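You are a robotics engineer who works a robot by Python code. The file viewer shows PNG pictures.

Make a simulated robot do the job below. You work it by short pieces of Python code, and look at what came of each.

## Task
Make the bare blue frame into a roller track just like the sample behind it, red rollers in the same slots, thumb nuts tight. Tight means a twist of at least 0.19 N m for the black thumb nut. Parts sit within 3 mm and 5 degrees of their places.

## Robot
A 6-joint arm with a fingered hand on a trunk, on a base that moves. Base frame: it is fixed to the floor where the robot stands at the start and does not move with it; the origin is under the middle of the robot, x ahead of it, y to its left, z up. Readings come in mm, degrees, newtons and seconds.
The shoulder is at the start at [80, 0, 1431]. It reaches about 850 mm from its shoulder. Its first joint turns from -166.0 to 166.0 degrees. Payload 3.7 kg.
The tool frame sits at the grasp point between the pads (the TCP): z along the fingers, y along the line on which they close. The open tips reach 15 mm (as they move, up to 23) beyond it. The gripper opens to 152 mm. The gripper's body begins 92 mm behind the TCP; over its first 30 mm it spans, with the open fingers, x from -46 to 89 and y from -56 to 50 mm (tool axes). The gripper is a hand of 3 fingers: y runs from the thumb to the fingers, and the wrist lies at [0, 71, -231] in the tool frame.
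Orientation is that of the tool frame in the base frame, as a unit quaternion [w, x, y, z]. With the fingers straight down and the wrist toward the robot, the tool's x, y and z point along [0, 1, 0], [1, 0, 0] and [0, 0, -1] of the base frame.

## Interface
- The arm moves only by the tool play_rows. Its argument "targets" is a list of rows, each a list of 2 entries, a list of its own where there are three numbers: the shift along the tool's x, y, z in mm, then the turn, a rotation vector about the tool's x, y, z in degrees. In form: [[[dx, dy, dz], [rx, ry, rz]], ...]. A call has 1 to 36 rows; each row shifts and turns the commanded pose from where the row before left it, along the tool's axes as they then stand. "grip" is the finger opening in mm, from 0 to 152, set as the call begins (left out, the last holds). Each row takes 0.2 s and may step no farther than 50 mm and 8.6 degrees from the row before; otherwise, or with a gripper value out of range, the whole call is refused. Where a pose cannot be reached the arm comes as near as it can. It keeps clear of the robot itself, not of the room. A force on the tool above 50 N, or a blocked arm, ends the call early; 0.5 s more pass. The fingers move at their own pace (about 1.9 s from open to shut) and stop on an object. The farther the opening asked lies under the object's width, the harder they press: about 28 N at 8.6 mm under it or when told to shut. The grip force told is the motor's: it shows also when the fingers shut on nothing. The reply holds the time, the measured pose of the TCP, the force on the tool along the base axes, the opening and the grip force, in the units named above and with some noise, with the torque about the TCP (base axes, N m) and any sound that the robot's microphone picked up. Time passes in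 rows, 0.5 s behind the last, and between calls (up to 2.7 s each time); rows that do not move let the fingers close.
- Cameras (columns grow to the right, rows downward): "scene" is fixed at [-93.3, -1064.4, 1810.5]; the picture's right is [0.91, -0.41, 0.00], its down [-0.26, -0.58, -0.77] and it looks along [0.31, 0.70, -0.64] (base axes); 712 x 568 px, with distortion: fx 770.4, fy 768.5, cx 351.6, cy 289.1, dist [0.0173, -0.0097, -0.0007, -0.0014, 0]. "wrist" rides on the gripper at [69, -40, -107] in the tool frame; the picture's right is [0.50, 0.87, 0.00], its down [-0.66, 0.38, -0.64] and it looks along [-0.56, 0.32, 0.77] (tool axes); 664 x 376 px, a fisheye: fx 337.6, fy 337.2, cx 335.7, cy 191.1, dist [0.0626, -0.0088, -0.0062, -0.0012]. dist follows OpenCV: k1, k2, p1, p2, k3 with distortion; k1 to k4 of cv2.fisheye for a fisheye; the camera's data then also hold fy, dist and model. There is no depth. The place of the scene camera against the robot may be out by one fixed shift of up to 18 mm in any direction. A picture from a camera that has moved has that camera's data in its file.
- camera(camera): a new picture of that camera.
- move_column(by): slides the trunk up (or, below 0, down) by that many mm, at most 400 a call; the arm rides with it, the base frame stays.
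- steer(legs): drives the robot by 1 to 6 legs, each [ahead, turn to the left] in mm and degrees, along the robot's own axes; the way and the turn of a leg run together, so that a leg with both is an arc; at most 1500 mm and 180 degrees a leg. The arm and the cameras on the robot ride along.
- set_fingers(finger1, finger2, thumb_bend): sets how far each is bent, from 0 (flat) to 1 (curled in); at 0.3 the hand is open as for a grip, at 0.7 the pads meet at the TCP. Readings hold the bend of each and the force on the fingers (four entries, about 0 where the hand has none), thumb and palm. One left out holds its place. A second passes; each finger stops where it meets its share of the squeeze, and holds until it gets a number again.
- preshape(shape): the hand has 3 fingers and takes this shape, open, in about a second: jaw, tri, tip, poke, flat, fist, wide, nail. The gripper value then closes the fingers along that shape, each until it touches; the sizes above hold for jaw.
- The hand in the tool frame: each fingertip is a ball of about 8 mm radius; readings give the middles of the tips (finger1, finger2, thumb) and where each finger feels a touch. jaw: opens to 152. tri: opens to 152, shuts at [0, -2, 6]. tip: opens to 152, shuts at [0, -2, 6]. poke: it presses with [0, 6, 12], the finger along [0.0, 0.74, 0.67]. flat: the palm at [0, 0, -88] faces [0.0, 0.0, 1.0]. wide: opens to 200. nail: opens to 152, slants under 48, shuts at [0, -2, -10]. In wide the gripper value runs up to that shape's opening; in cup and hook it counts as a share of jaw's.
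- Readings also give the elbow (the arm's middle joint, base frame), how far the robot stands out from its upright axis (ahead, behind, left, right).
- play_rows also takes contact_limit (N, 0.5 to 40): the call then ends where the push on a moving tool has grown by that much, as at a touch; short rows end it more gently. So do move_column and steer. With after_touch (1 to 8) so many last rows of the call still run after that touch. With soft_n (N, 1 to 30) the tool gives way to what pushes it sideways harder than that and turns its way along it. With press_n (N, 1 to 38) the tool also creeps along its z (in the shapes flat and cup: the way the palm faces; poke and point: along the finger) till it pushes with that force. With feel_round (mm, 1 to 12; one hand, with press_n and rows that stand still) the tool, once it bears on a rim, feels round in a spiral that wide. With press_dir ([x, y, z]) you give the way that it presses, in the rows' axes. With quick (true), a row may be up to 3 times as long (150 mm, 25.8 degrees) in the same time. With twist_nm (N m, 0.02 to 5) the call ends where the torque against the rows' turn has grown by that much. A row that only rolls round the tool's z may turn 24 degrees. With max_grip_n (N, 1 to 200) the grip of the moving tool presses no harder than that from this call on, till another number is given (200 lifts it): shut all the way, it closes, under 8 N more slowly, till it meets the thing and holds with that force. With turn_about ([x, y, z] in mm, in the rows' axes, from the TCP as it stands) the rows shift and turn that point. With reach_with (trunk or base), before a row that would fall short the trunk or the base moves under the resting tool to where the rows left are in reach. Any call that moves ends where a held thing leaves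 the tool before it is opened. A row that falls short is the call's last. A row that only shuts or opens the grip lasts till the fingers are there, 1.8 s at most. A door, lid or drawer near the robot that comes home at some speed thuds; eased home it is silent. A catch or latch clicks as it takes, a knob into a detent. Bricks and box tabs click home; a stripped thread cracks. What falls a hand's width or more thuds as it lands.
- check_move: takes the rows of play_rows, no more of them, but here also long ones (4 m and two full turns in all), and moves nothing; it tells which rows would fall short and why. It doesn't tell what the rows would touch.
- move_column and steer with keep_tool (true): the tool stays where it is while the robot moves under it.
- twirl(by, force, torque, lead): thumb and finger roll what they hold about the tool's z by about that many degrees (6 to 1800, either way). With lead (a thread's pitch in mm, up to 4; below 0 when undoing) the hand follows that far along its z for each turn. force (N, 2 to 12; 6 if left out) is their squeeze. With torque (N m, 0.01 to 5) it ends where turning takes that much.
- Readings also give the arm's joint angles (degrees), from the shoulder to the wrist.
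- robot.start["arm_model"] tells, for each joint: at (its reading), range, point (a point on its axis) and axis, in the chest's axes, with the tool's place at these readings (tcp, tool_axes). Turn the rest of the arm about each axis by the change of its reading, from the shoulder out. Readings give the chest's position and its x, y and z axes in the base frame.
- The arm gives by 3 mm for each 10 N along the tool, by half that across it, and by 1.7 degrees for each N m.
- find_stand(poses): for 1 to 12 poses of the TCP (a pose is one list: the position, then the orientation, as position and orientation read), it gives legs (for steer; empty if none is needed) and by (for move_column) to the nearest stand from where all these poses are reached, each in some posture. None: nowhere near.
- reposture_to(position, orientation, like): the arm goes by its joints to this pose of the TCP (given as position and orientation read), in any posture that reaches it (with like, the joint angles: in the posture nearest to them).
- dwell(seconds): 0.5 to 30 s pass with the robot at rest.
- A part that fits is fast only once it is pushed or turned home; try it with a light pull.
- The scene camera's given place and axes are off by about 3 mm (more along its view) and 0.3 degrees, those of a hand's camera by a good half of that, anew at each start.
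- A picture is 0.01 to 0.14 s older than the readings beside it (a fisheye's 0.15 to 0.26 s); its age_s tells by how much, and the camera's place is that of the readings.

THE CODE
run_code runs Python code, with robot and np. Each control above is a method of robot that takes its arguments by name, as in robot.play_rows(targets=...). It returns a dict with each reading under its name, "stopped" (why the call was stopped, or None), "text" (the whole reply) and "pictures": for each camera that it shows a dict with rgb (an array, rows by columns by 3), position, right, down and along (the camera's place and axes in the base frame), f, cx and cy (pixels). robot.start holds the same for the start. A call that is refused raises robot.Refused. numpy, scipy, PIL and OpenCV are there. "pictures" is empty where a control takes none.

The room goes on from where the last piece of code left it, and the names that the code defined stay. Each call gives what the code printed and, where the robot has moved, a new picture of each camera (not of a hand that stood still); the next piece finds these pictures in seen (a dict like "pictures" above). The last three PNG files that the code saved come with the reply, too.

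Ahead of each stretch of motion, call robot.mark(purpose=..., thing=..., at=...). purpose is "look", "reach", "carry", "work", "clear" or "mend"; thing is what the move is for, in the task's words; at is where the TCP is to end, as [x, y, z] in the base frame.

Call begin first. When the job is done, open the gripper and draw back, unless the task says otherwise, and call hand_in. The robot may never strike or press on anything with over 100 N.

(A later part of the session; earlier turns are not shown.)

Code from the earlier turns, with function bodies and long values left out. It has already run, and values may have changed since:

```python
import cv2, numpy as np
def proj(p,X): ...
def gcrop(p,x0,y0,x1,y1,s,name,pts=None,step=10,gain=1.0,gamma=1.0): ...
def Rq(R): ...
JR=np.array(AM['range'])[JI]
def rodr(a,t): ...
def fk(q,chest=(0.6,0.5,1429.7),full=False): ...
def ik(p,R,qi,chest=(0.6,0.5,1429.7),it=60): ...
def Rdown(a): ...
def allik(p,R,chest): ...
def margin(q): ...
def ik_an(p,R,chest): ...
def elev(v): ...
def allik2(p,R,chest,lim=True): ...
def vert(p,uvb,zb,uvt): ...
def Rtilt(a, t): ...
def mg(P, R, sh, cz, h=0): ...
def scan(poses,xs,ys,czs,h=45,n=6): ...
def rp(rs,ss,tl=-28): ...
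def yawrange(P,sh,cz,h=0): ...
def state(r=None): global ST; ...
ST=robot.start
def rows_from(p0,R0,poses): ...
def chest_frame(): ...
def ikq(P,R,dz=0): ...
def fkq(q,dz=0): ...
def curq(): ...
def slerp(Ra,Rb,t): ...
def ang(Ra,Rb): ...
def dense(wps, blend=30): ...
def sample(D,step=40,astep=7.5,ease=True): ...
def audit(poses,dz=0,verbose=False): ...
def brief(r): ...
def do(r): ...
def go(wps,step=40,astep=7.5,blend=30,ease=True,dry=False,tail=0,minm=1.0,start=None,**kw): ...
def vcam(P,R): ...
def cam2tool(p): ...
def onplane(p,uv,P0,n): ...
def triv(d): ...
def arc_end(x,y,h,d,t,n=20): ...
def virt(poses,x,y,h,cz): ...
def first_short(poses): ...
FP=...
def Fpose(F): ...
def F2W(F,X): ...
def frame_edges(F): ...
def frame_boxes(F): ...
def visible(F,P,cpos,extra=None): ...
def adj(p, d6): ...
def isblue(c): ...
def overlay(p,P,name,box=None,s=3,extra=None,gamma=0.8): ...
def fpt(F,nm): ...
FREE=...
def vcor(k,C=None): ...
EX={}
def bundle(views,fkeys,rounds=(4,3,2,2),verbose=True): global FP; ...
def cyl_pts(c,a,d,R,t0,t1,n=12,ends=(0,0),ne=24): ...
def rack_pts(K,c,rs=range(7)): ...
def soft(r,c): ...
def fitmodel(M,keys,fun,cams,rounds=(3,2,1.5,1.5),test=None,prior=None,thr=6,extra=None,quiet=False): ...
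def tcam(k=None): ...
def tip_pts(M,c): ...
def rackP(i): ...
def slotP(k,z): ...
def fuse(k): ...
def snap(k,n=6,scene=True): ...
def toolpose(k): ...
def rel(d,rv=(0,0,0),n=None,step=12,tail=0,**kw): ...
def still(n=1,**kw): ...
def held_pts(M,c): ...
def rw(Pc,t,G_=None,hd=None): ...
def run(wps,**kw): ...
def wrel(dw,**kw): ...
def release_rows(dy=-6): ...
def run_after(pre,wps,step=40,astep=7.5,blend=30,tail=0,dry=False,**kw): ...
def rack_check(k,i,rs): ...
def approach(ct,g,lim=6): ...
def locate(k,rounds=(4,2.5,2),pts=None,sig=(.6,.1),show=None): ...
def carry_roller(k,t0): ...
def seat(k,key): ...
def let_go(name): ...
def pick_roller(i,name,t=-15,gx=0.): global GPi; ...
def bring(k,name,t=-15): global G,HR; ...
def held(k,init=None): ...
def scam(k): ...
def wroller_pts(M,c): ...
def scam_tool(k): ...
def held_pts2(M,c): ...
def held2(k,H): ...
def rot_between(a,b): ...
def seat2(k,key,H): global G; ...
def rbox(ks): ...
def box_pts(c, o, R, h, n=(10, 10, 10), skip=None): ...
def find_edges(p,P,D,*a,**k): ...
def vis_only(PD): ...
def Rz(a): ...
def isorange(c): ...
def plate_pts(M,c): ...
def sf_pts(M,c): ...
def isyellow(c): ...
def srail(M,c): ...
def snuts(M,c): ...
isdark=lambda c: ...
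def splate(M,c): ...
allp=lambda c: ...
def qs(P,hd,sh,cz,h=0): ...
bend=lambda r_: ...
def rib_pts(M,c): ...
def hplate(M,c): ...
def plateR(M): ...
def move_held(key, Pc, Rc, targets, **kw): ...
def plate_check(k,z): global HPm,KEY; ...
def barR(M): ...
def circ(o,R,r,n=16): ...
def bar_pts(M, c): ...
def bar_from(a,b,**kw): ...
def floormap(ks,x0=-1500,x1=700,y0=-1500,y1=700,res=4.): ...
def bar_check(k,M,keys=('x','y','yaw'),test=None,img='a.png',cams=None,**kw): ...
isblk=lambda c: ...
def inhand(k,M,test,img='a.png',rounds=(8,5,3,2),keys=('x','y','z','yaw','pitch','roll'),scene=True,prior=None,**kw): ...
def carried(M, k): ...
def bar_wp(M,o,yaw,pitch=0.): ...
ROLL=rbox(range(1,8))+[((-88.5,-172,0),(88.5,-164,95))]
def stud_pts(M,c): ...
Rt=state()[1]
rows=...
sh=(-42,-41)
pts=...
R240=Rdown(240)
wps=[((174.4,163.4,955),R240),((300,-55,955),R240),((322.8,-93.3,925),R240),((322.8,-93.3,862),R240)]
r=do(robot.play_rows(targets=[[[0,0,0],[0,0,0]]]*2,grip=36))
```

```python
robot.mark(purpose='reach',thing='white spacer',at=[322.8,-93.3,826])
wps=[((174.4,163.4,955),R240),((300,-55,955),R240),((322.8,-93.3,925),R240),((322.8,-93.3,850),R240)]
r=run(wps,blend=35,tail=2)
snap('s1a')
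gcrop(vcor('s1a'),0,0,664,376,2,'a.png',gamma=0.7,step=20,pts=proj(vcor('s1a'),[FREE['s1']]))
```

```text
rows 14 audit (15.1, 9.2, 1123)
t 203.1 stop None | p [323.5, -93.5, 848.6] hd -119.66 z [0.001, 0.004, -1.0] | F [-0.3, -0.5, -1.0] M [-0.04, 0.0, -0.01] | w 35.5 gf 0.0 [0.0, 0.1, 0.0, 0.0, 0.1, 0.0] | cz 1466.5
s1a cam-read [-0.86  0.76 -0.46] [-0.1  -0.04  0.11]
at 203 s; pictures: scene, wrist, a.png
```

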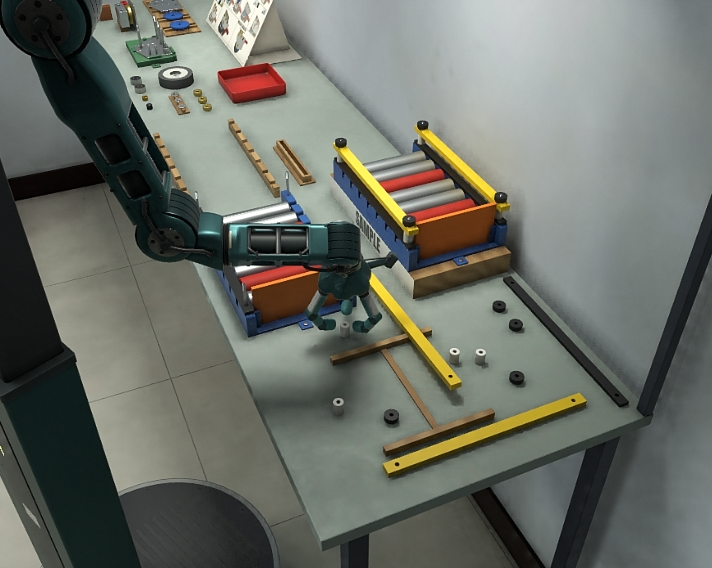

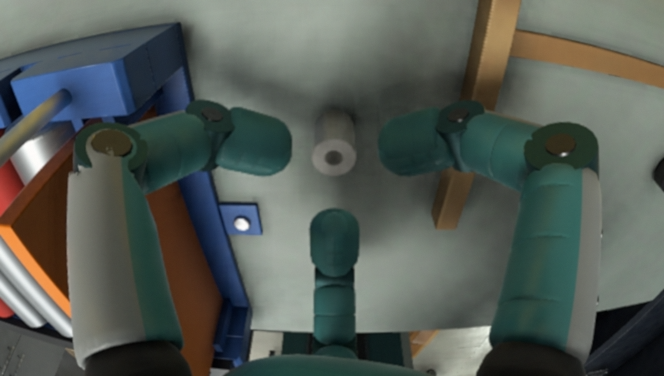

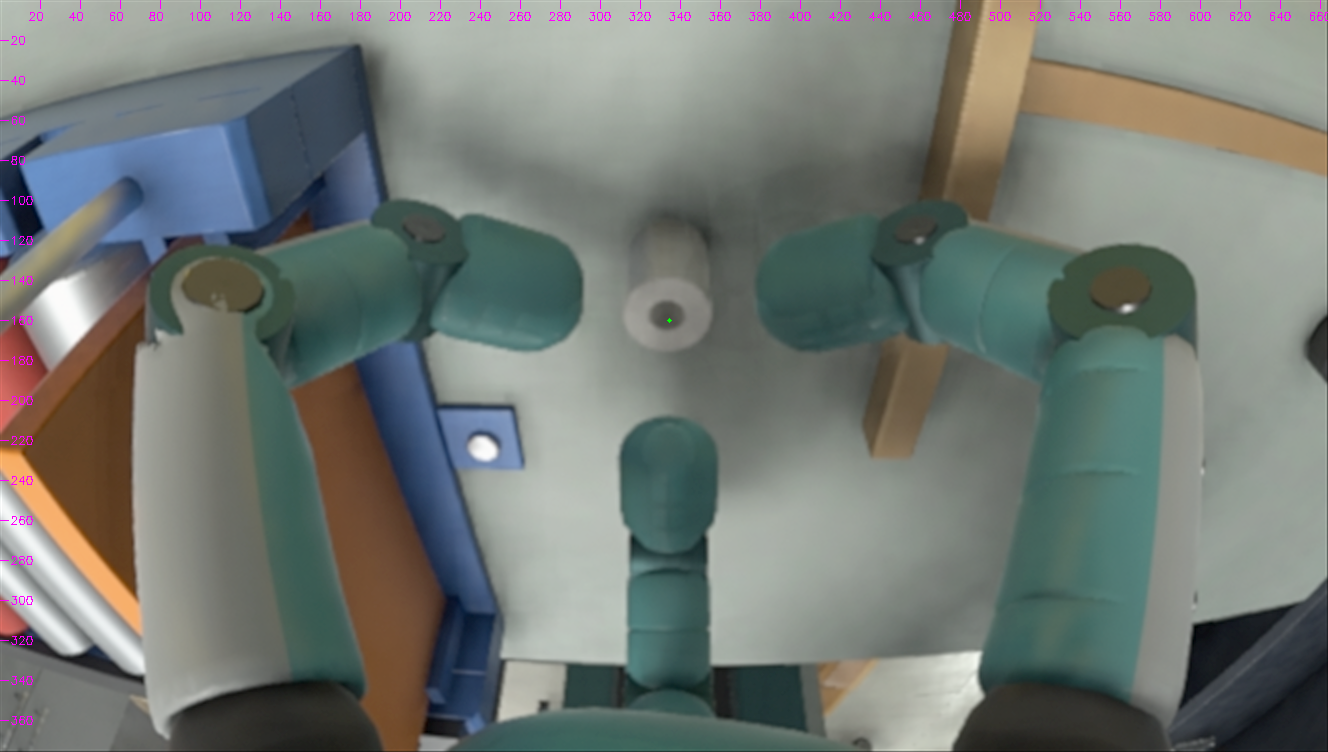

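```python
def spR(M): return rodr(np.array([0,1.,0]),np.radians(M.get('tx',0)))@rodr(np.array([1.,0,0]),np.radians(-M.get('ty',0)))
def sp_pts(M,c):
    R=spR(M); o=np.array([M['x'],M['y'],M['z']])
    out=[circ(o,R,M['r'],32),circ(o,R,M['rh'],16),cyl_pts(c,o,-R[:,2],M['r'],1,M['h'],n=10,ends=(0,1))]
    return np.vstack([a for a,b in out]),np.vstack([b for a,b in out])
def sp_fit(k,M,keys=('x','y'),img='a.png',scene=False,rounds=(5,3,2,1.5),**kw):
    p=vcor(k); M=fitmodel(M,list(keys),sp_pts,[p]+([scam(k)] if scene else []),rounds=rounds,thr=2,**kw)
    overlay(p,sp_pts(M,p['position'])[0],img,extra=M['_ed'][0][1],gamma=0.6)
    p_,R_=toolpose(k); M['_g']=R_.T@(np.array([M[a] for a in 'xyz'])-p_); print('in tool',M['_g']); return M
EX['s1a']=EX['hb1'][:len(ROLL)] if isinstance(EX['hb1'],list) else EX['hb1']
locate('s1a',show='b.png')
S1=dict(x=323.5,y=-93.3,z=844.2,r=9.,rh=3.4,h=24.5,tx=0,ty=0)
S1=sp_fit('s1a',S1,keys=('x','y','r','rh','h'))
print(toolpose('s1a')[0])
```

```text
s1a edges 43 med 0.23 view [ 0.08  0.62  0.06 -0.03  0.02 -0.02]
 n 75 med 0.19;
{'x': (323.03, 0.05), 'y': (-92.94, 0.04), 'r': (8.84, 0.04), 'rh': (3.51, 0.06), 'h': (25.37, 0.32)}
in tool [ 0.32 -0.51  4.56]
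[322.51 -93.24 848.76]
at 203 s; pictures: b.png, a.png
```

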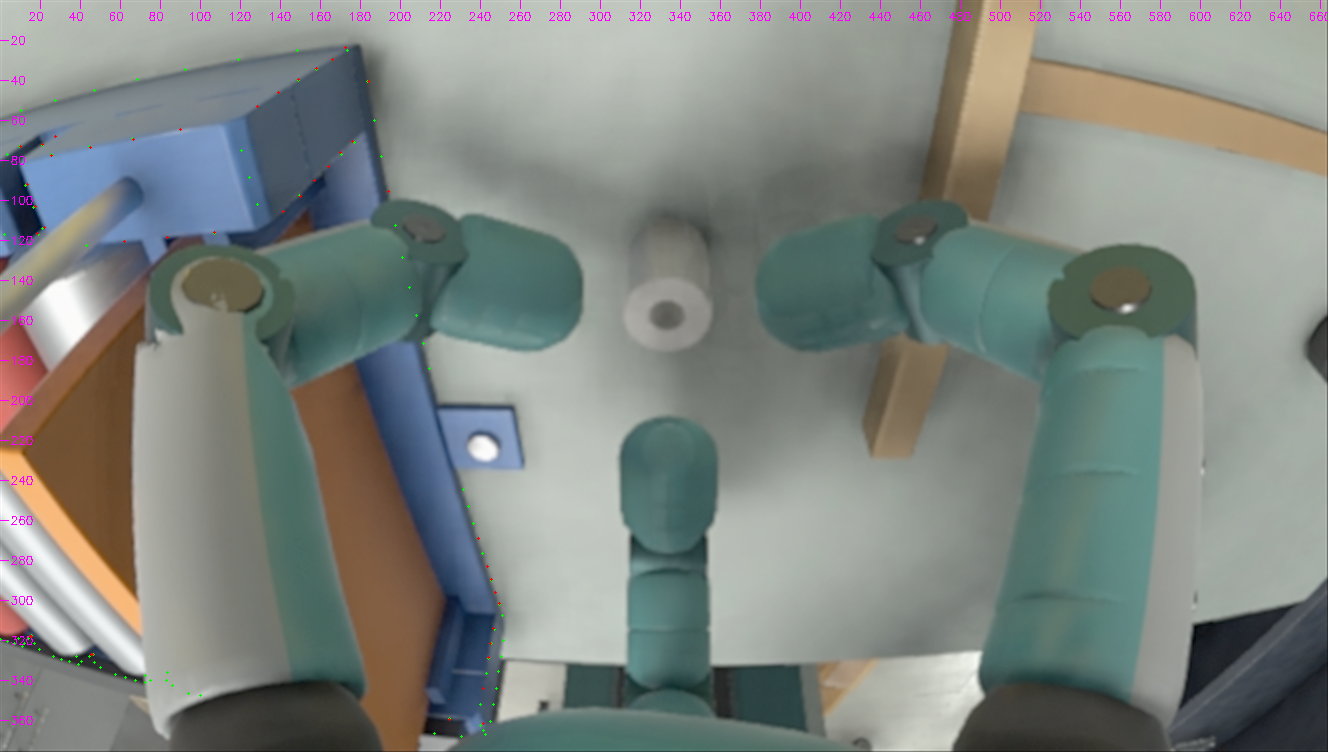

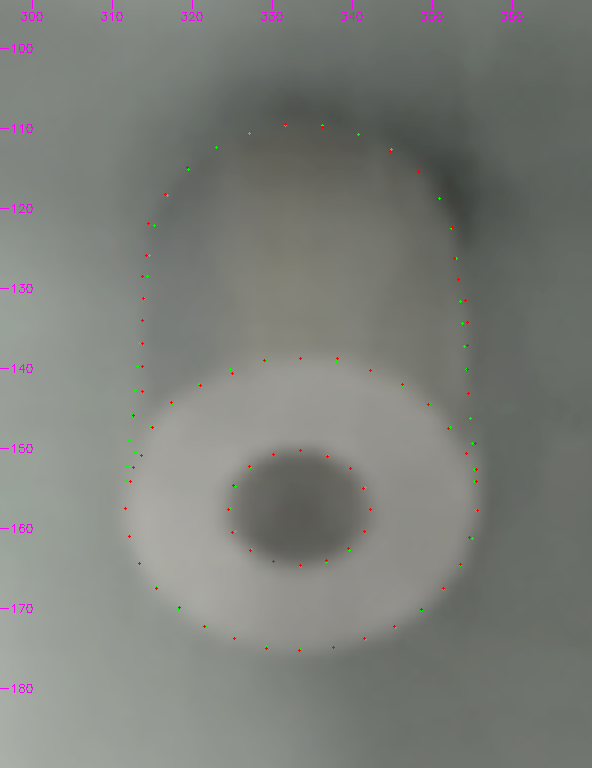

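```python
p_,R_=toolpose('s1a')
d=np.array([S1['x'],S1['y'],824.5])-p_
r=wrel(d,step=12,grip=28)
r=still(4,grip=0,max_grip_n=8); print(r['fingertips'])
```

```text
t 204.4 stop None | p [321.5, -92.5, 823.5] hd -119.80 z [0.001, 0.004, -1.0] | F [-1.2, -0.4, 0.1] M [0.06, -0.02, 0.03] | w 25.1 gf 0.2 [0.0, 0.1, 0.1, 0.1, 0.9, 0.0] | cz 1466.5
t 205.9 stop None | p [321.7, -92.7, 823.8] hd -119.66 z [0.003, 0.003, -1.0] | F [0.0, 0.2, 0.3] M [-0.01, 0.02, 0.0] | w 15.2 gf 7.7 [6.1, 5.1, 0.1, 0.1, 4.5, 0.0] | cz 1466.5
[[12.8, 6.7, -10.9], [-13.2, 6.9, -10.7], [0.2, -15.1, -10.9]]
at 206 s; pictures: scene, wrist
```

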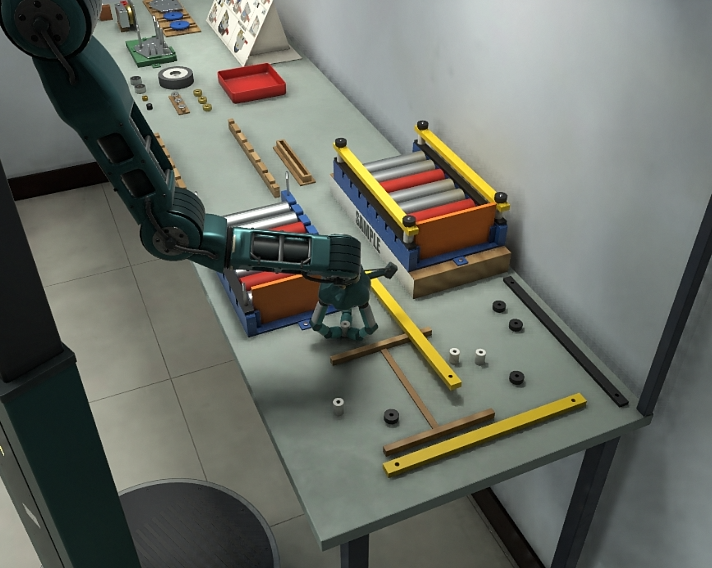

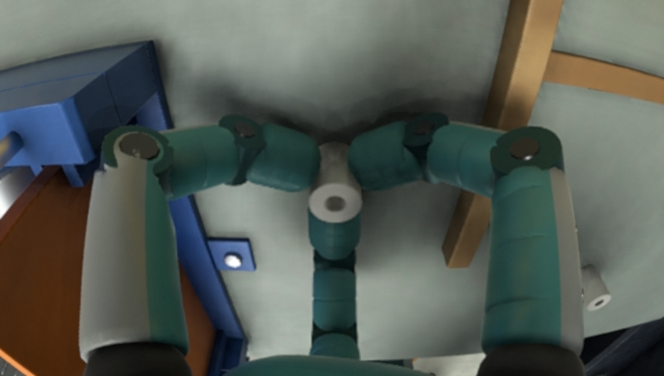

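```python
snap('s1b')
S1b=sp_fit('s1b',dict(S1,x=322,y=-92.7,r=8.9,rh=3.5,h=25),keys=('x','y','z','tx','ty'),img='b.png',prior={'z':0.5,'tx':1,'ty':1})
tNL=fpt(FP,'tNL'); tFL=fpt(FP,'tFL')
robot.mark(purpose='carry',thing='white spacer',at=[tNL[0],tNL[1],880])
p,R=state()
wps=[((p[0],p[1],900),R240),((255,-65,955),R240),((tNL[0],tNL[1],955),R240),((tNL[0],tNL[1],939),R240)]
r=run(wps,blend=30,tail=2,step=35)
snap('s1c')
gcrop(vcor('s1c'),0,0,664,376,2,'a.png',gamma=0.7,step=20)
```

```text
s1b cam-read [ 1.11  0.46 -0.1 ] [-0.24 -0.05  0.09]
 n 49 med 0.29;
{'x': (321.96, 0.26), 'y': (-92.82, 0.05), 'z': (845.53, 0.33), 'tx': (-1.0, 0.31), 'ty': (-0.24, 0.43)}
in tool [ -0.08   0.4  -21.78]
rows 11 audit (17.2, 9.3, 1124)
t 208.7 stop None | p [165.1, -2.2, 940.3] hd -120.27 z [-0.003, -0.003, -1.0] | F [-1.0, -0.6, 0.0] M [0.04, 0.04, -0.03] | w 15.2 gf 7.9 [6.0, 4.9, 0.0, 0.0, 4.5, 0.0] | cz 1466.5
s1c cam-read [-0.67  0.87 -1.32] [-0.16  0.06 -0.1 ]
at 209 s; pictures: scene, wrist, b.png, a.png
```

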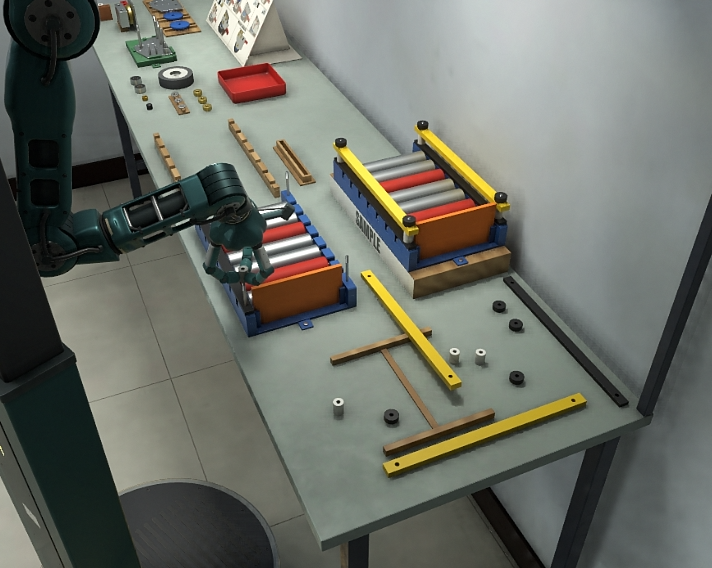

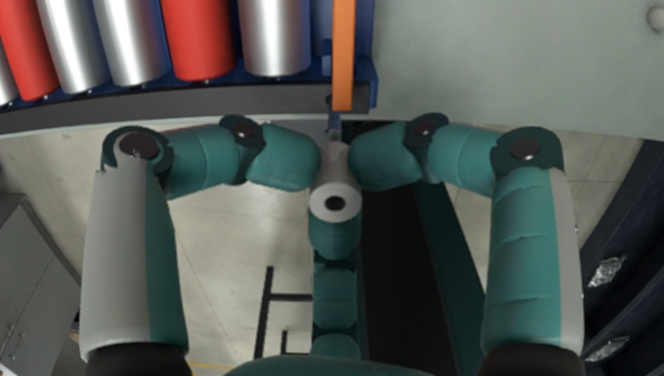

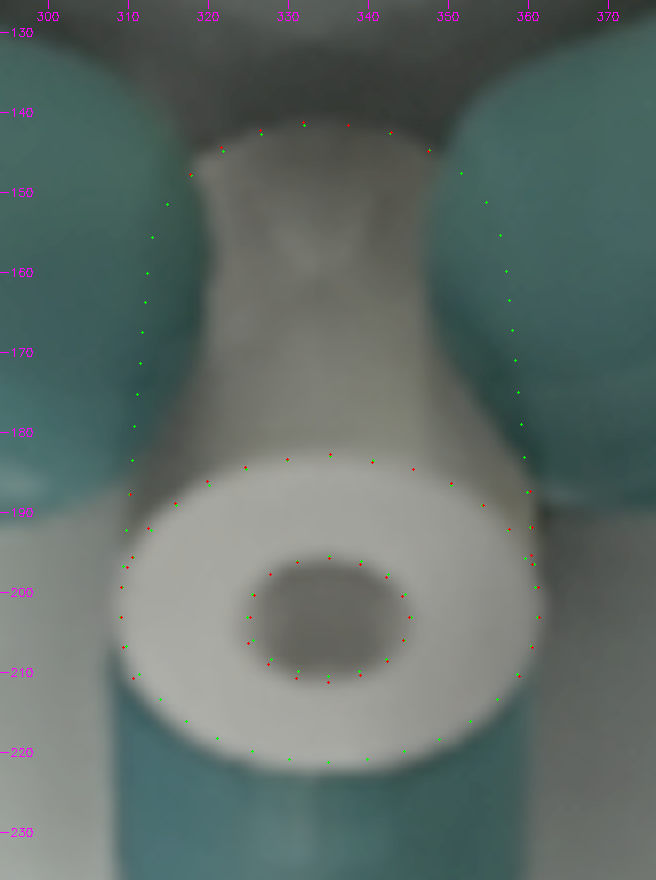

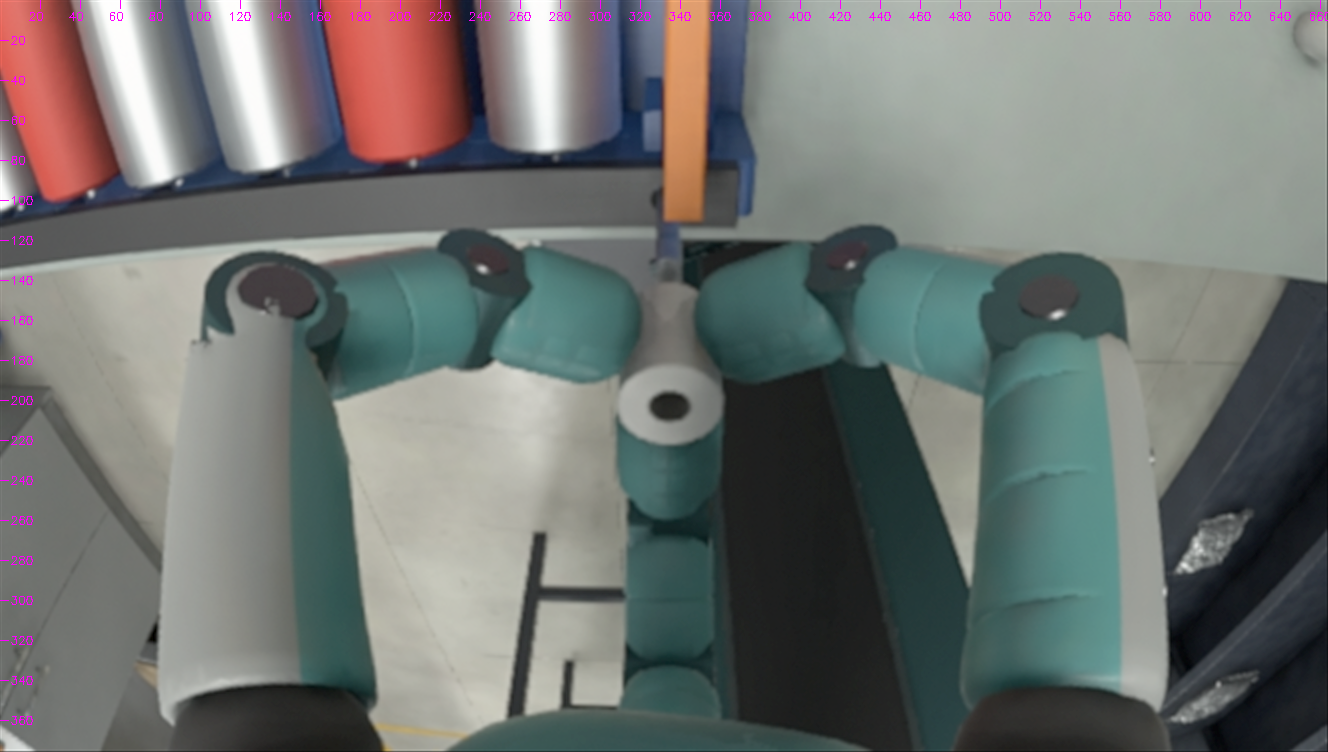

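```python
STRL=((-110.6,-185,49.2),(-92.3,185,56.4)); STRR=((92.3,-185,49.2),(110.6,185,56.4))
EX['s1c']=ROLL+[STRL]
locate('s1c',show='a.png')
S1c=sp_fit('s1c',dict(S1,x=164.5,y=-1.5,z=961,r=9.0,rh=3.55,h=25),keys=('x','y','z','tx','ty','rh'),img='b.png',prior={'z':1,'tx':1,'ty':1})
print(toolpose('s1c')[0], tNL)
q=scam('s1c'); u=proj(q,[tNL])[0].astype(int)
P=np.vstack([sp_pts(S1c,q['position'])[0],cyl_pts(q['position'],(tNL[0],tNL[1],876),(0,0,1),3,0,53)[0]])
overlay(q,P,'c.png',(u[0]-35,u[1]-35,u[0]+35,u[1]+45),12,gamma=0.7)
```

```text
s1c edges 33 med 0.24 view [ 0.5  -0.27 -0.01  0.02  0.04  0.06]
 n 47 med 0.14;
{'x': (165.56, 0.31), 'y': (-2.48, 0.04), 'z': (962.01, 0.37), 'tx': (-0.1, 0.34), 'ty': (0.41, 0.53), 'rh': (3.42, 0.06)}
in tool [  0.54  -0.03 -22.56]
[165.01  -2.38 939.45] [163.69  -2.61 929.05]
at 209 s; pictures: a.png, b.png, c.png
```

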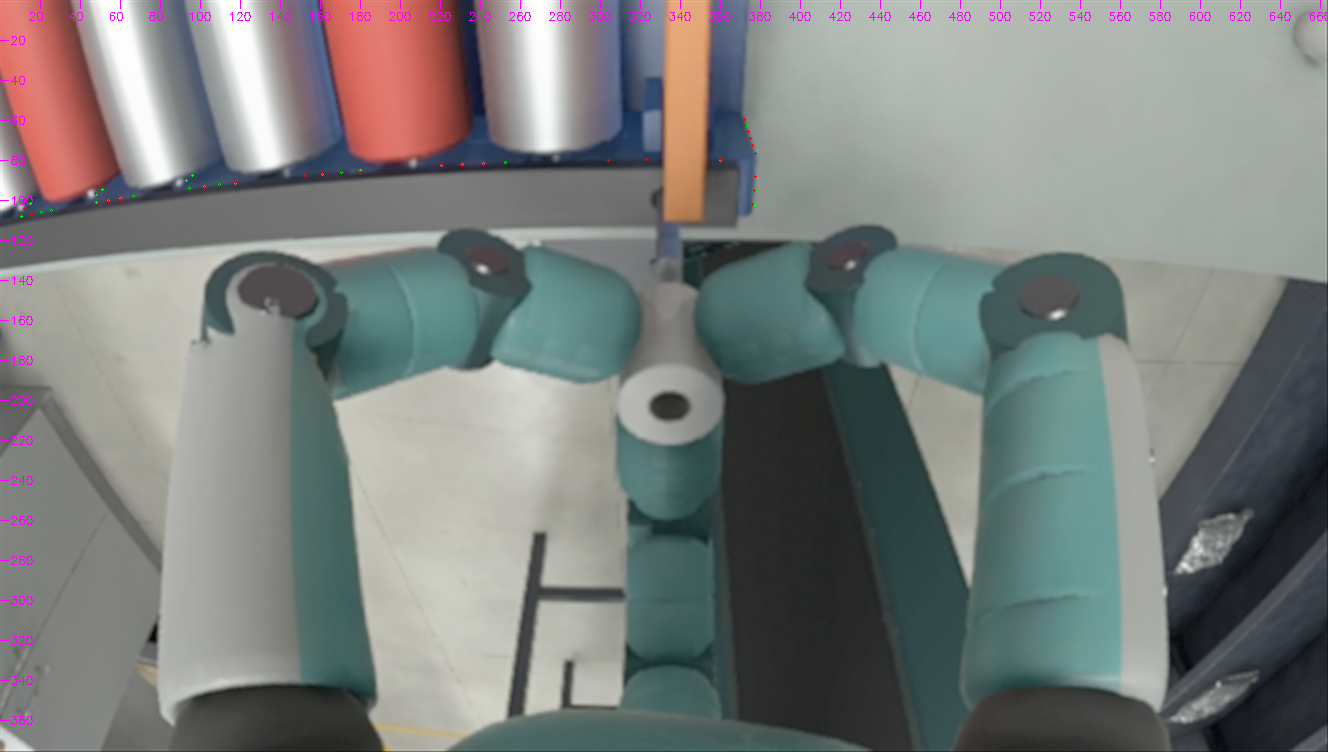

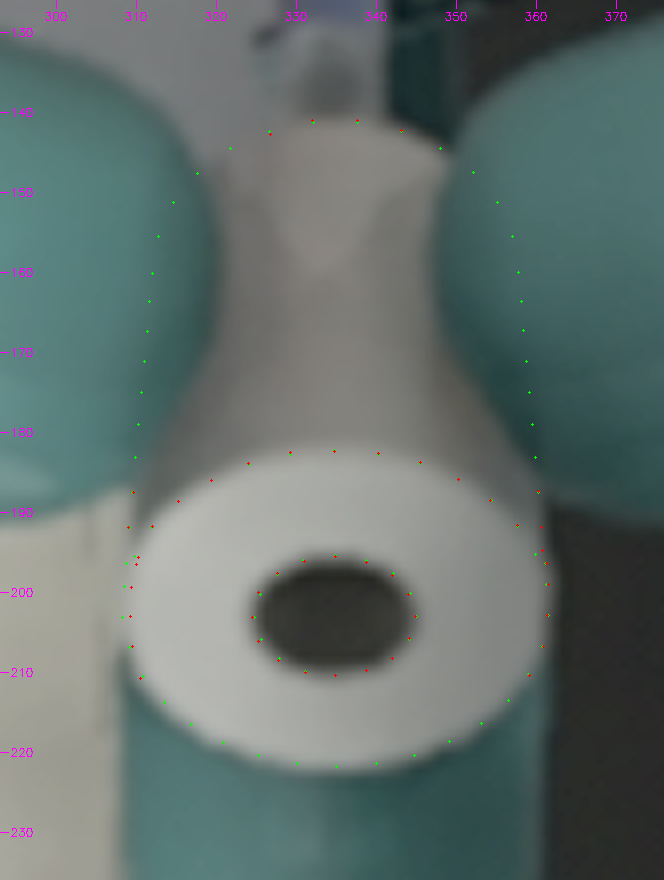

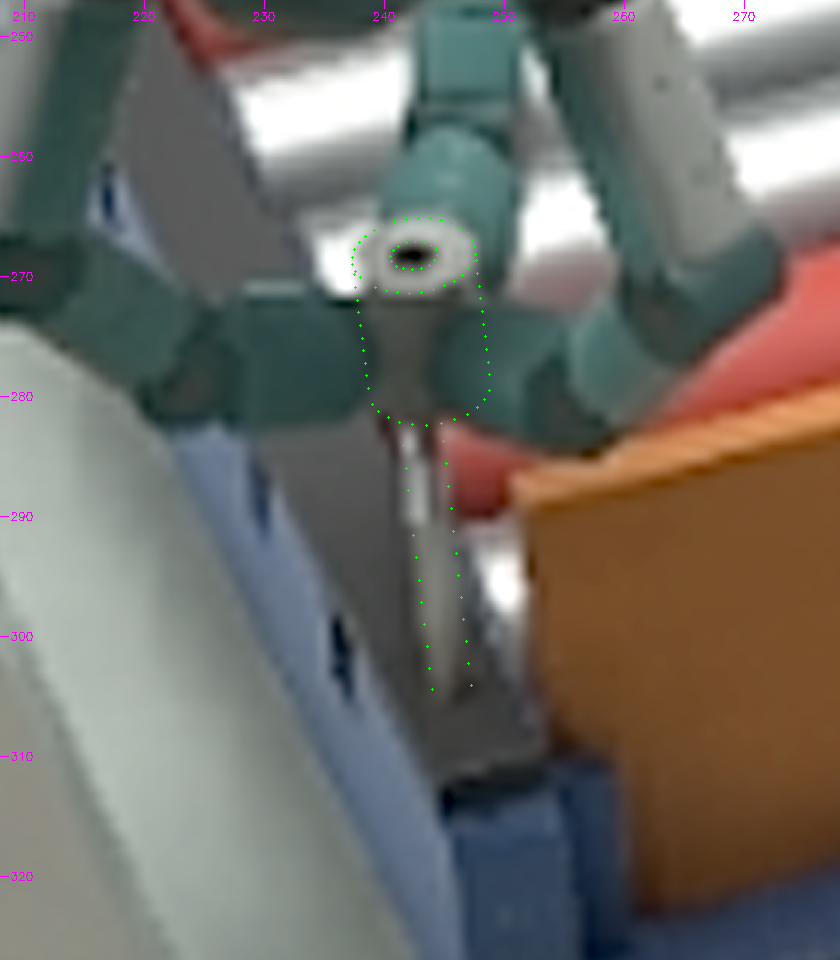

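```python
def down(dxy,total,first=3.,fine=9.,lim=3,**kw):
    Rt=state()[1]; zs=[first]+[3.]*int(fine/3); rest=total-sum(zs); n=max(1,int(np.ceil(rest/5))); zs+=[rest/n]*n
    rows=[[(Rt.T@np.array([dxy[0]*(i==0),dxy[1]*(i==0),-z])).tolist(),[0,0,0]] for i,z in enumerate(zs)]
    return do(robot.play_rows(targets=rows,contact_limit=lim,**kw))
r=down((-1.3,0),63)
print(r['fingertips'],r['touch'])
```

```text
t 212.5 stop stopped in row 15: the force on the tool changed by as much as was asked; the commanded pose now lies on the row's line, as far along as the tool got | p [163.5, -1.3, 880.9] hd -120.27 z [-0.003, -0.003, -1.0] | F [0.6, -0.2, 1.4] M [-0.01, 0.01, 0.02] | w 14.9 gf 8.2 [6.6, 5.5, 0.0, 0.0, 4.9, 0.0] | cz 1466.5
[[12.8, 6.7, -10.9], [-11.7, 7.2, -11.1], [0.2, -15.1, -10.9]] [[8.2, 4.5, -10.8], [-5.9, 4.9, -10.1], [1.9, -8.9, -11.8]]
at 212 s; pictures: scene, wrist
```

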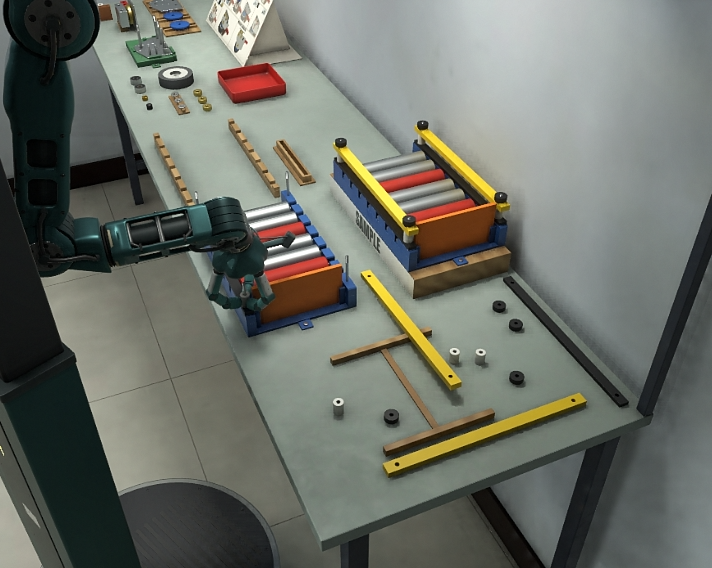

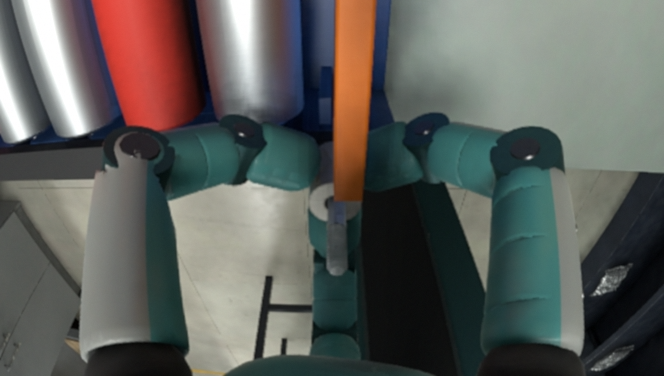

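```python
robot.mark(purpose='clear',thing='white spacer',at=[163.5,-1.8,945])
r=still(2,grip=34)
robot.mark(purpose='reach',thing='white spacer',at=[234.8,-263,824.5])
p,R=state()
wps=[((p[0],p[1]-0.5,955),R240),((222,-215,930),R240),((234.8,-263,895),R240),((234.8,-263,850),R240)]
go(wps,dry=2,blend=20)
r=run(wps,blend=20,tail=2)
snap('s2a')
S2=sp_fit('s2a',dict(S1,x=234.8,y=-263,z=844.6,r=8.9,rh=3.5,h=25),keys=('x','y'))
```

```text
t 214.0 stop None | p [163.4, -1.4, 880.5] hd -120.27 z [-0.003, -0.003, -1.0] | F [0.2, 0.9, 0.1] M [0.02, -0.01, 0.02] | w 32.5 gf 0.1 [0.0, 0.1, 0.0, 0.0, 0.0, 0.1] | cz 1466.5
[163.  -1. 894.] tilt 0 [ 29. -22. 117.  37. -80. 111.]
[163.  -2. 920.] tilt 0 [ 30. -22. 122.  36. -84. 114.]
[167. -13. 953.] tilt 0 [ 33. -20. 128.  38. -93. 116.]
[177. -51. 949.] tilt 0 [ 44. -16. 125.  40. -99. 109.]
[187. -88. 945.] tilt 0 [  52.  -12.  121.   41. -104.  103.]
[ 197. -126.  940.] tilt 0 [  58.   -7.  115.   42. -107.   98.]
[ 208. -163.  936.] tilt 0 [  63.   -2.  109.   42. -110.   93.]
[ 218. -200.  932.] tilt 0 [  67.    3.  102.   42. -111.   89.]
[ 227. -235.  916.] tilt 0 [  70.    8.   92.   40. -109.   83.]
[ 234. -261.  889.] tilt 0 [  72.   12.   81.   39. -105.   77.]
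[ 235. -263.  863.] tilt 0 [  72.   13.   74.   38. -100.   73.]
[ 235. -263.  850.] tilt 0 [ 72.  14.  70.  38. -98.  71.]
rows 12 audit (4.1, 11.7, 1124)
rows 12 audit (4.1, 11.7, 1124)
t 217.0 stop None | p [235.3, -264.5, 849.8] hd -120.27 z [-0.006, -0.0, -1.0] | F [-0.1, -0.4, 1.2] M [-0.03, 0.0, -0.01] | w 32.5 gf 0.0 [0.0, 0.0, 0.1, 0.0, 0.0, 0.0] | cz 1466.5
s2a cam-read [-1.04  0.08  0.51] [ 0.12  0.01 -0.02]
 n 75 med 0.31;
{'x': (234.62, 0.06), 'y': (-263.09, 0.04)}
in tool [-0.8  -1.12  5.46]
at 217 s; pictures: scene, wrist, a.png
```

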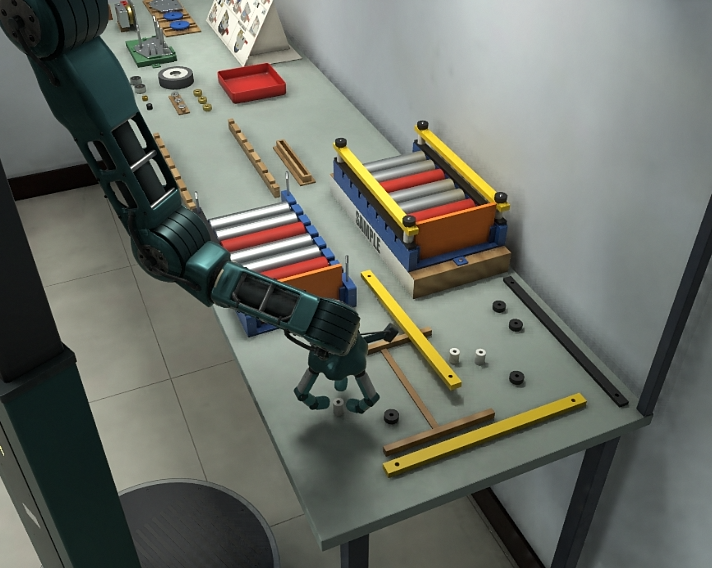

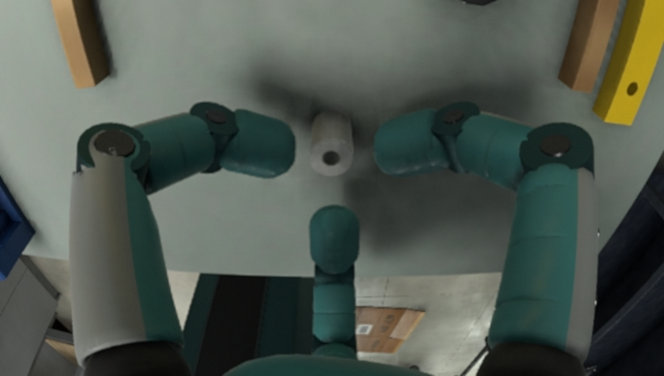

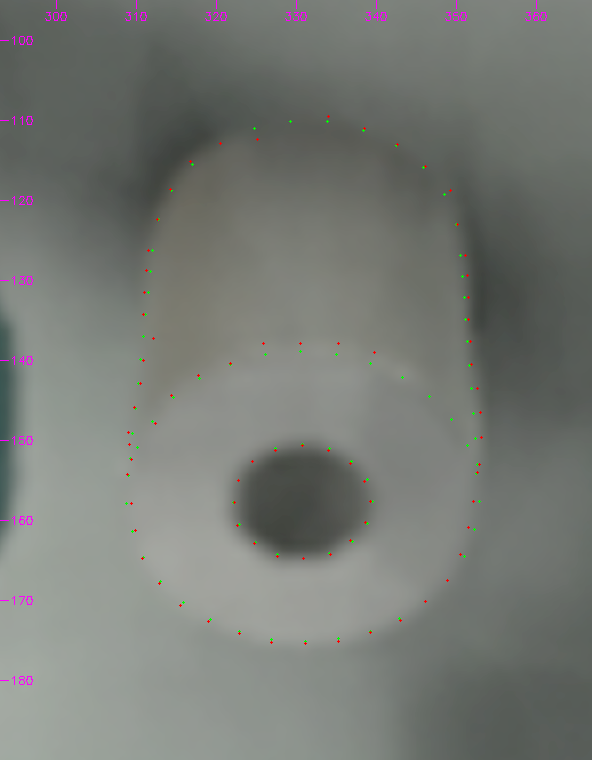

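```python
def grab_sp(k,M,zt=824.5):
    p_,R_=toolpose(k); r=wrel(np.array([M['x'],M['y'],zt])-p_,step=12)
    r=still(5,grip=0,max_grip_n=8); print(r['fingertips']); return r
r=grab_sp('s2a',S2)
assert 13<r['gripper_width']<17.5
p,R=state()
R275=Rdown(275)
wps=[((p[0],p[1],885),R240),((235,-90,952),R240),((215,120,960),Rdown(256)),((tFL[0],tFL[1],960),R275),((tFL[0],tFL[1],939),R275)]
go(wps,dry=2,blend=30,step=45)
```

```text
t 218.0 stop None | p [235.3, -261.1, 823.5] hd -120.27 z [-0.006, -0.0, -1.0] | F [-0.2, -0.3, -0.9] M [0.03, 0.02, -0.03] | w 32.5 gf 0.1 [0.0, 0.0, 0.0, 0.1, 0.0, 0.0] | cz 1466.5
t 219.8 stop None | p [235.5, -261.3, 823.5] hd -120.27 z [-0.006, -0.0, -1.0] | F [-0.1, 0.2, 0.9] M [-0.01, 0.01, 0.02] | w 14.2 gf 8.3 [6.0, 5.9, 0.0, 0.0, 5.3, 0.0] | cz 1466.5
[[12.5, 7.5, -10.8], [-12.8, 6.6, -10.7], [-0.2, -15.7, -11.2]]
[ 236. -261.  838.] tilt 0 [ 72.  14.  66.  37. -95.  70.]
[ 235. -260.  866.] tilt 0 [  72.   13.   75.   38. -100.   74.]
[ 235. -233.  896.] tilt 0 [  69.    9.   87.   40. -105.   81.]
[ 235. -194.  911.] tilt 0 [  64.    4.   96.   41. -106.   88.]
[ 235. -155.  927.] tilt 0 [  58.    0.  104.   41. -105.   95.]
[ 235. -115.  942.] tilt 0 [  52.   -3.  111.   41. -104.  102.]
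[233. -74. 952.] tilt 0 [  44.   -6.  116.   41. -101.  109.]
[229. -32. 954.] tilt 0 [ 35.  -8. 119.  39. -98. 113.]
[225.  10. 956.] tilt 0 [ 26.  -9. 120.  38. -95. 118.]
[221.  52. 957.] tilt 0 [ 16.  -8. 120.  36. -92. 123.]
[217.  94. 959.] tilt 0 [  7.  -7. 119.  33. -89. 128.]
[211. 136. 960.] tilt 0 [ -2.  -5. 117.  31. -86. 132.]
[202. 177. 960.] tilt 0 [-10.  -3. 115.  29. -84. 136.]
[193. 218. 960.] tilt 0 [-17.   1. 111.  28. -82. 138.]
[183. 260. 960.] tilt 0 [-24.   5. 106.  26. -81. 140.]
[174. 301. 960.] tilt 0 [-29.   9. 100.  26. -79. 141.]
[168. 327. 953.] tilt 0 [-32.  12.  95.  26. -76. 140.]
[168. 328. 939.] tilt 0 [-32.  12.  92.  26. -73. 138.]
rows 18 audit (9.5, 12.3, 1123)
at 220 s; pictures: scene, wrist
```

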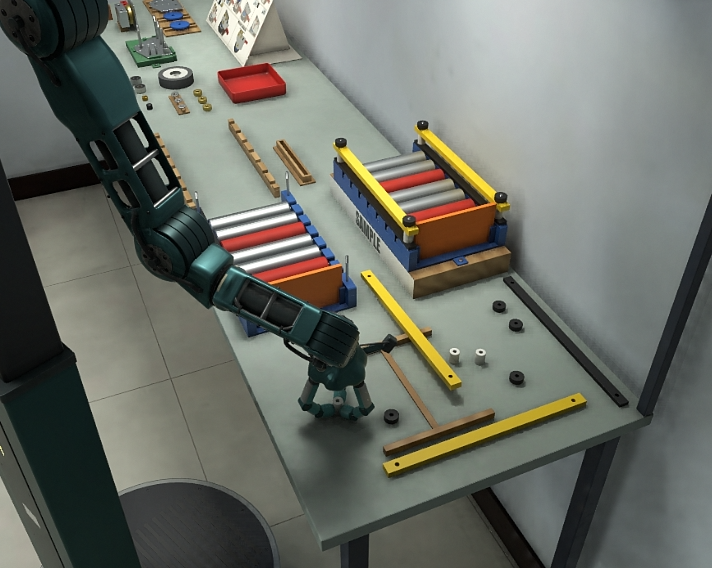

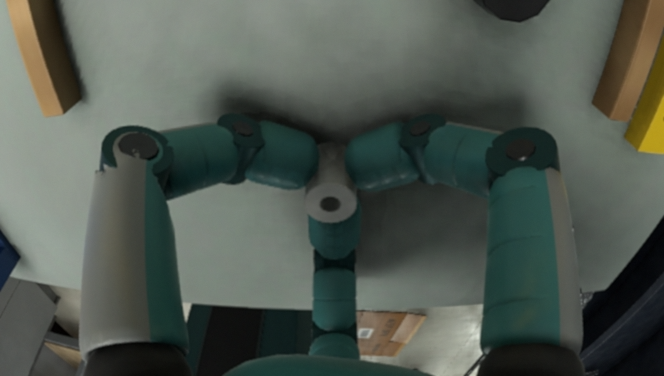

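```python
snap('s2b',scene=False)
robot.mark(purpose='carry',thing='white spacer',at=[tFL[0],tFL[1],880])
R262=Rdown(262)
wps=[((p[0],p[1],885),R240),((235,-90,952),R240),((215,120,960),Rdown(251)),((tFL[0],tFL[1],960),R262),((tFL[0],tFL[1],939),R262)]
r=run(wps,blend=30,step=45,tail=2)
snap('s2c'); EX['s2c']=ROLL+[STRL]; locate('s2c',show='b.png')
S2c=sp_fit('s2c',dict(S1,x=toolpose('s2c')[0][0],y=toolpose('s2c')[0][1]+0.5,z=toolpose('s2c')[0][2]+21.5,r=8.9,rh=3.45,h=25),keys=('x','y','z','tx','ty'),img='a.png',prior={'z':0.4,'tx':1,'ty':1})
print(toolpose('s2c')[0],tFL)
```

```text
s2b cam-read [0.04 0.76 0.05] [ 0.06  0.09 -0.13]
rows 18 audit (9.5, 12.3, 1123)
t 224.3 stop None | p [165.5, 326.6, 939.0] hd -97.80 z [0.008, 0.003, -1.0] | F [-0.7, 0.5, -0.3] M [-0.01, 0.02, -0.02] | w 14.0 gf 7.9 [5.8, 5.4, 0.0, 0.0, 6.1, 0.0] | cz 1466.5
s2c cam-read [-2.07 -0.36  1.  ] [-0.03 -0.08 -0.12]
s2c edges 39 med 0.30 view [ 0.74  0.36  0.31 -0.05  0.05  0.04]
 n 50 med 0.25;
{'x': (163.61, 0.22), 'y': (326.75, 0.09), 'z': (961.44, 0.28), 'tx': (-0.84, 0.34), 'ty': (-0.36, 0.48)}
in tool [ -0.69  -1.3  -21.88]
[164.27 325.41 939.56] [167.97 327.56 929.05]
at 224 s; pictures: scene, wrist, b.png, a.png
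```

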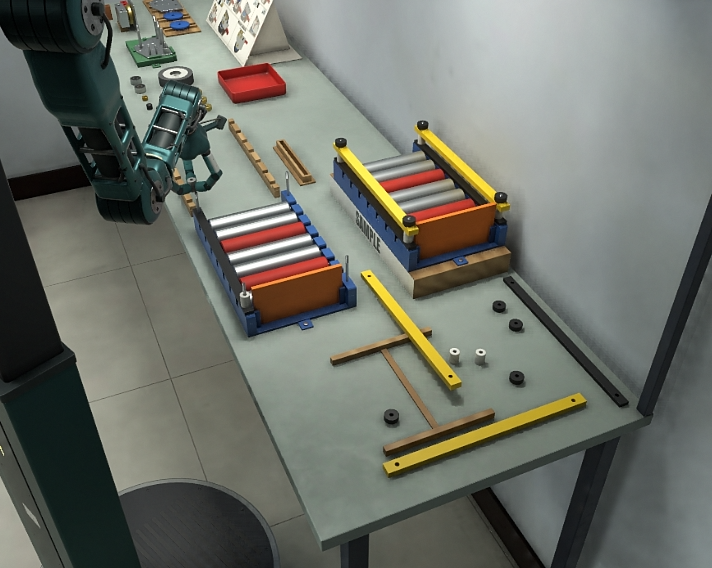

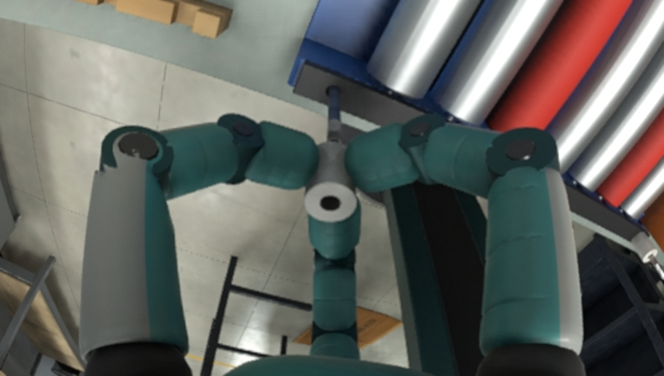

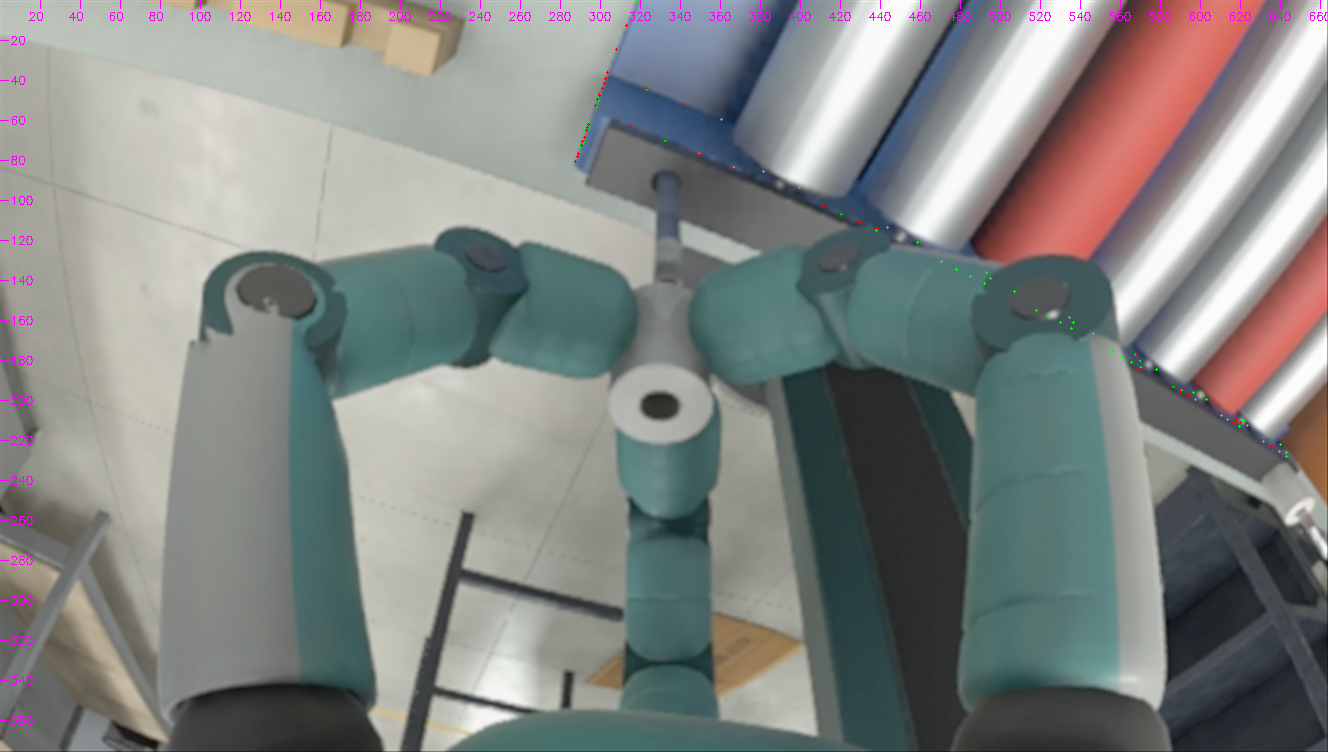

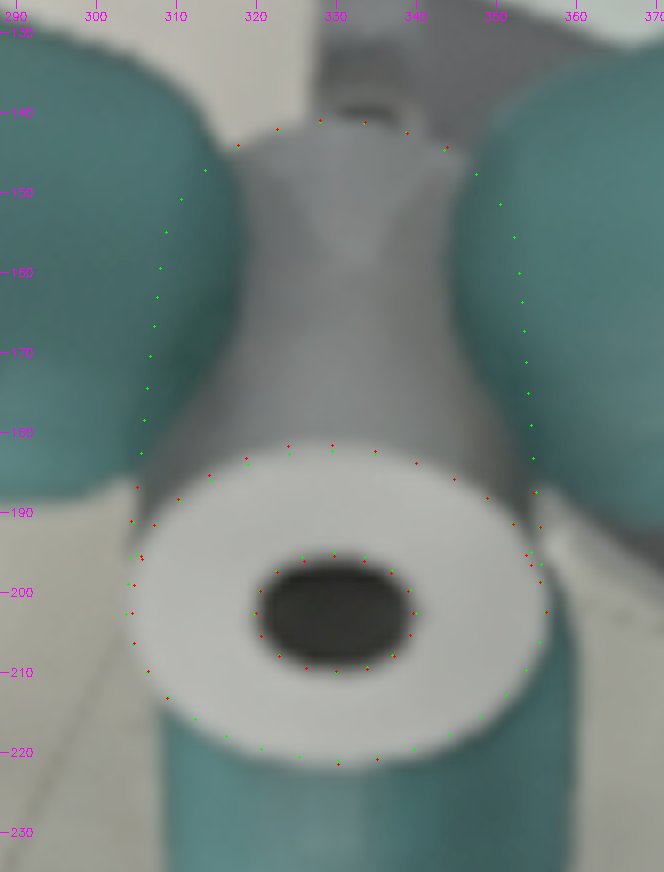

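```python
def stud_ov(k,nm,img='a.png',z0=876,s=10):
    p=vcor(k); t=fpt(FP,'t'+nm)
    P=np.vstack([cyl_pts(p['position'],(t[0],t[1],z0),(0,0,1),3,0,t[2]-z0,n=14,ends=(1,2))[0],circ(np.array([t[0],t[1],z0]),np.eye(3),3.3)[0]])
    overlay(p,P,img,gamma=0.6)
stud_ov('s2c','FL')
q=scam('s2c'); u=proj(q,[tFL])[0].astype(int)
P=np.vstack([sp_pts(S2c,q['position'])[0],cyl_pts(q['position'],(tFL[0],tFL[1],876),(0,0,1),3,0,53)[0]])
overlay(q,P,'c.png',(u[0]-35,u[1]-35,u[0]+35,u[1]+45),12,gamma=0.7)
print(ST['position'],ST['fingertips'])
```

```text
[165.5, 326.6, 939.0] [[12.5, 7.5, -10.8], [-12.1, 7.6, -10.8], [-0.2, -15.7, -11.2]]
at 224 s; pictures: a.png, c.png
```

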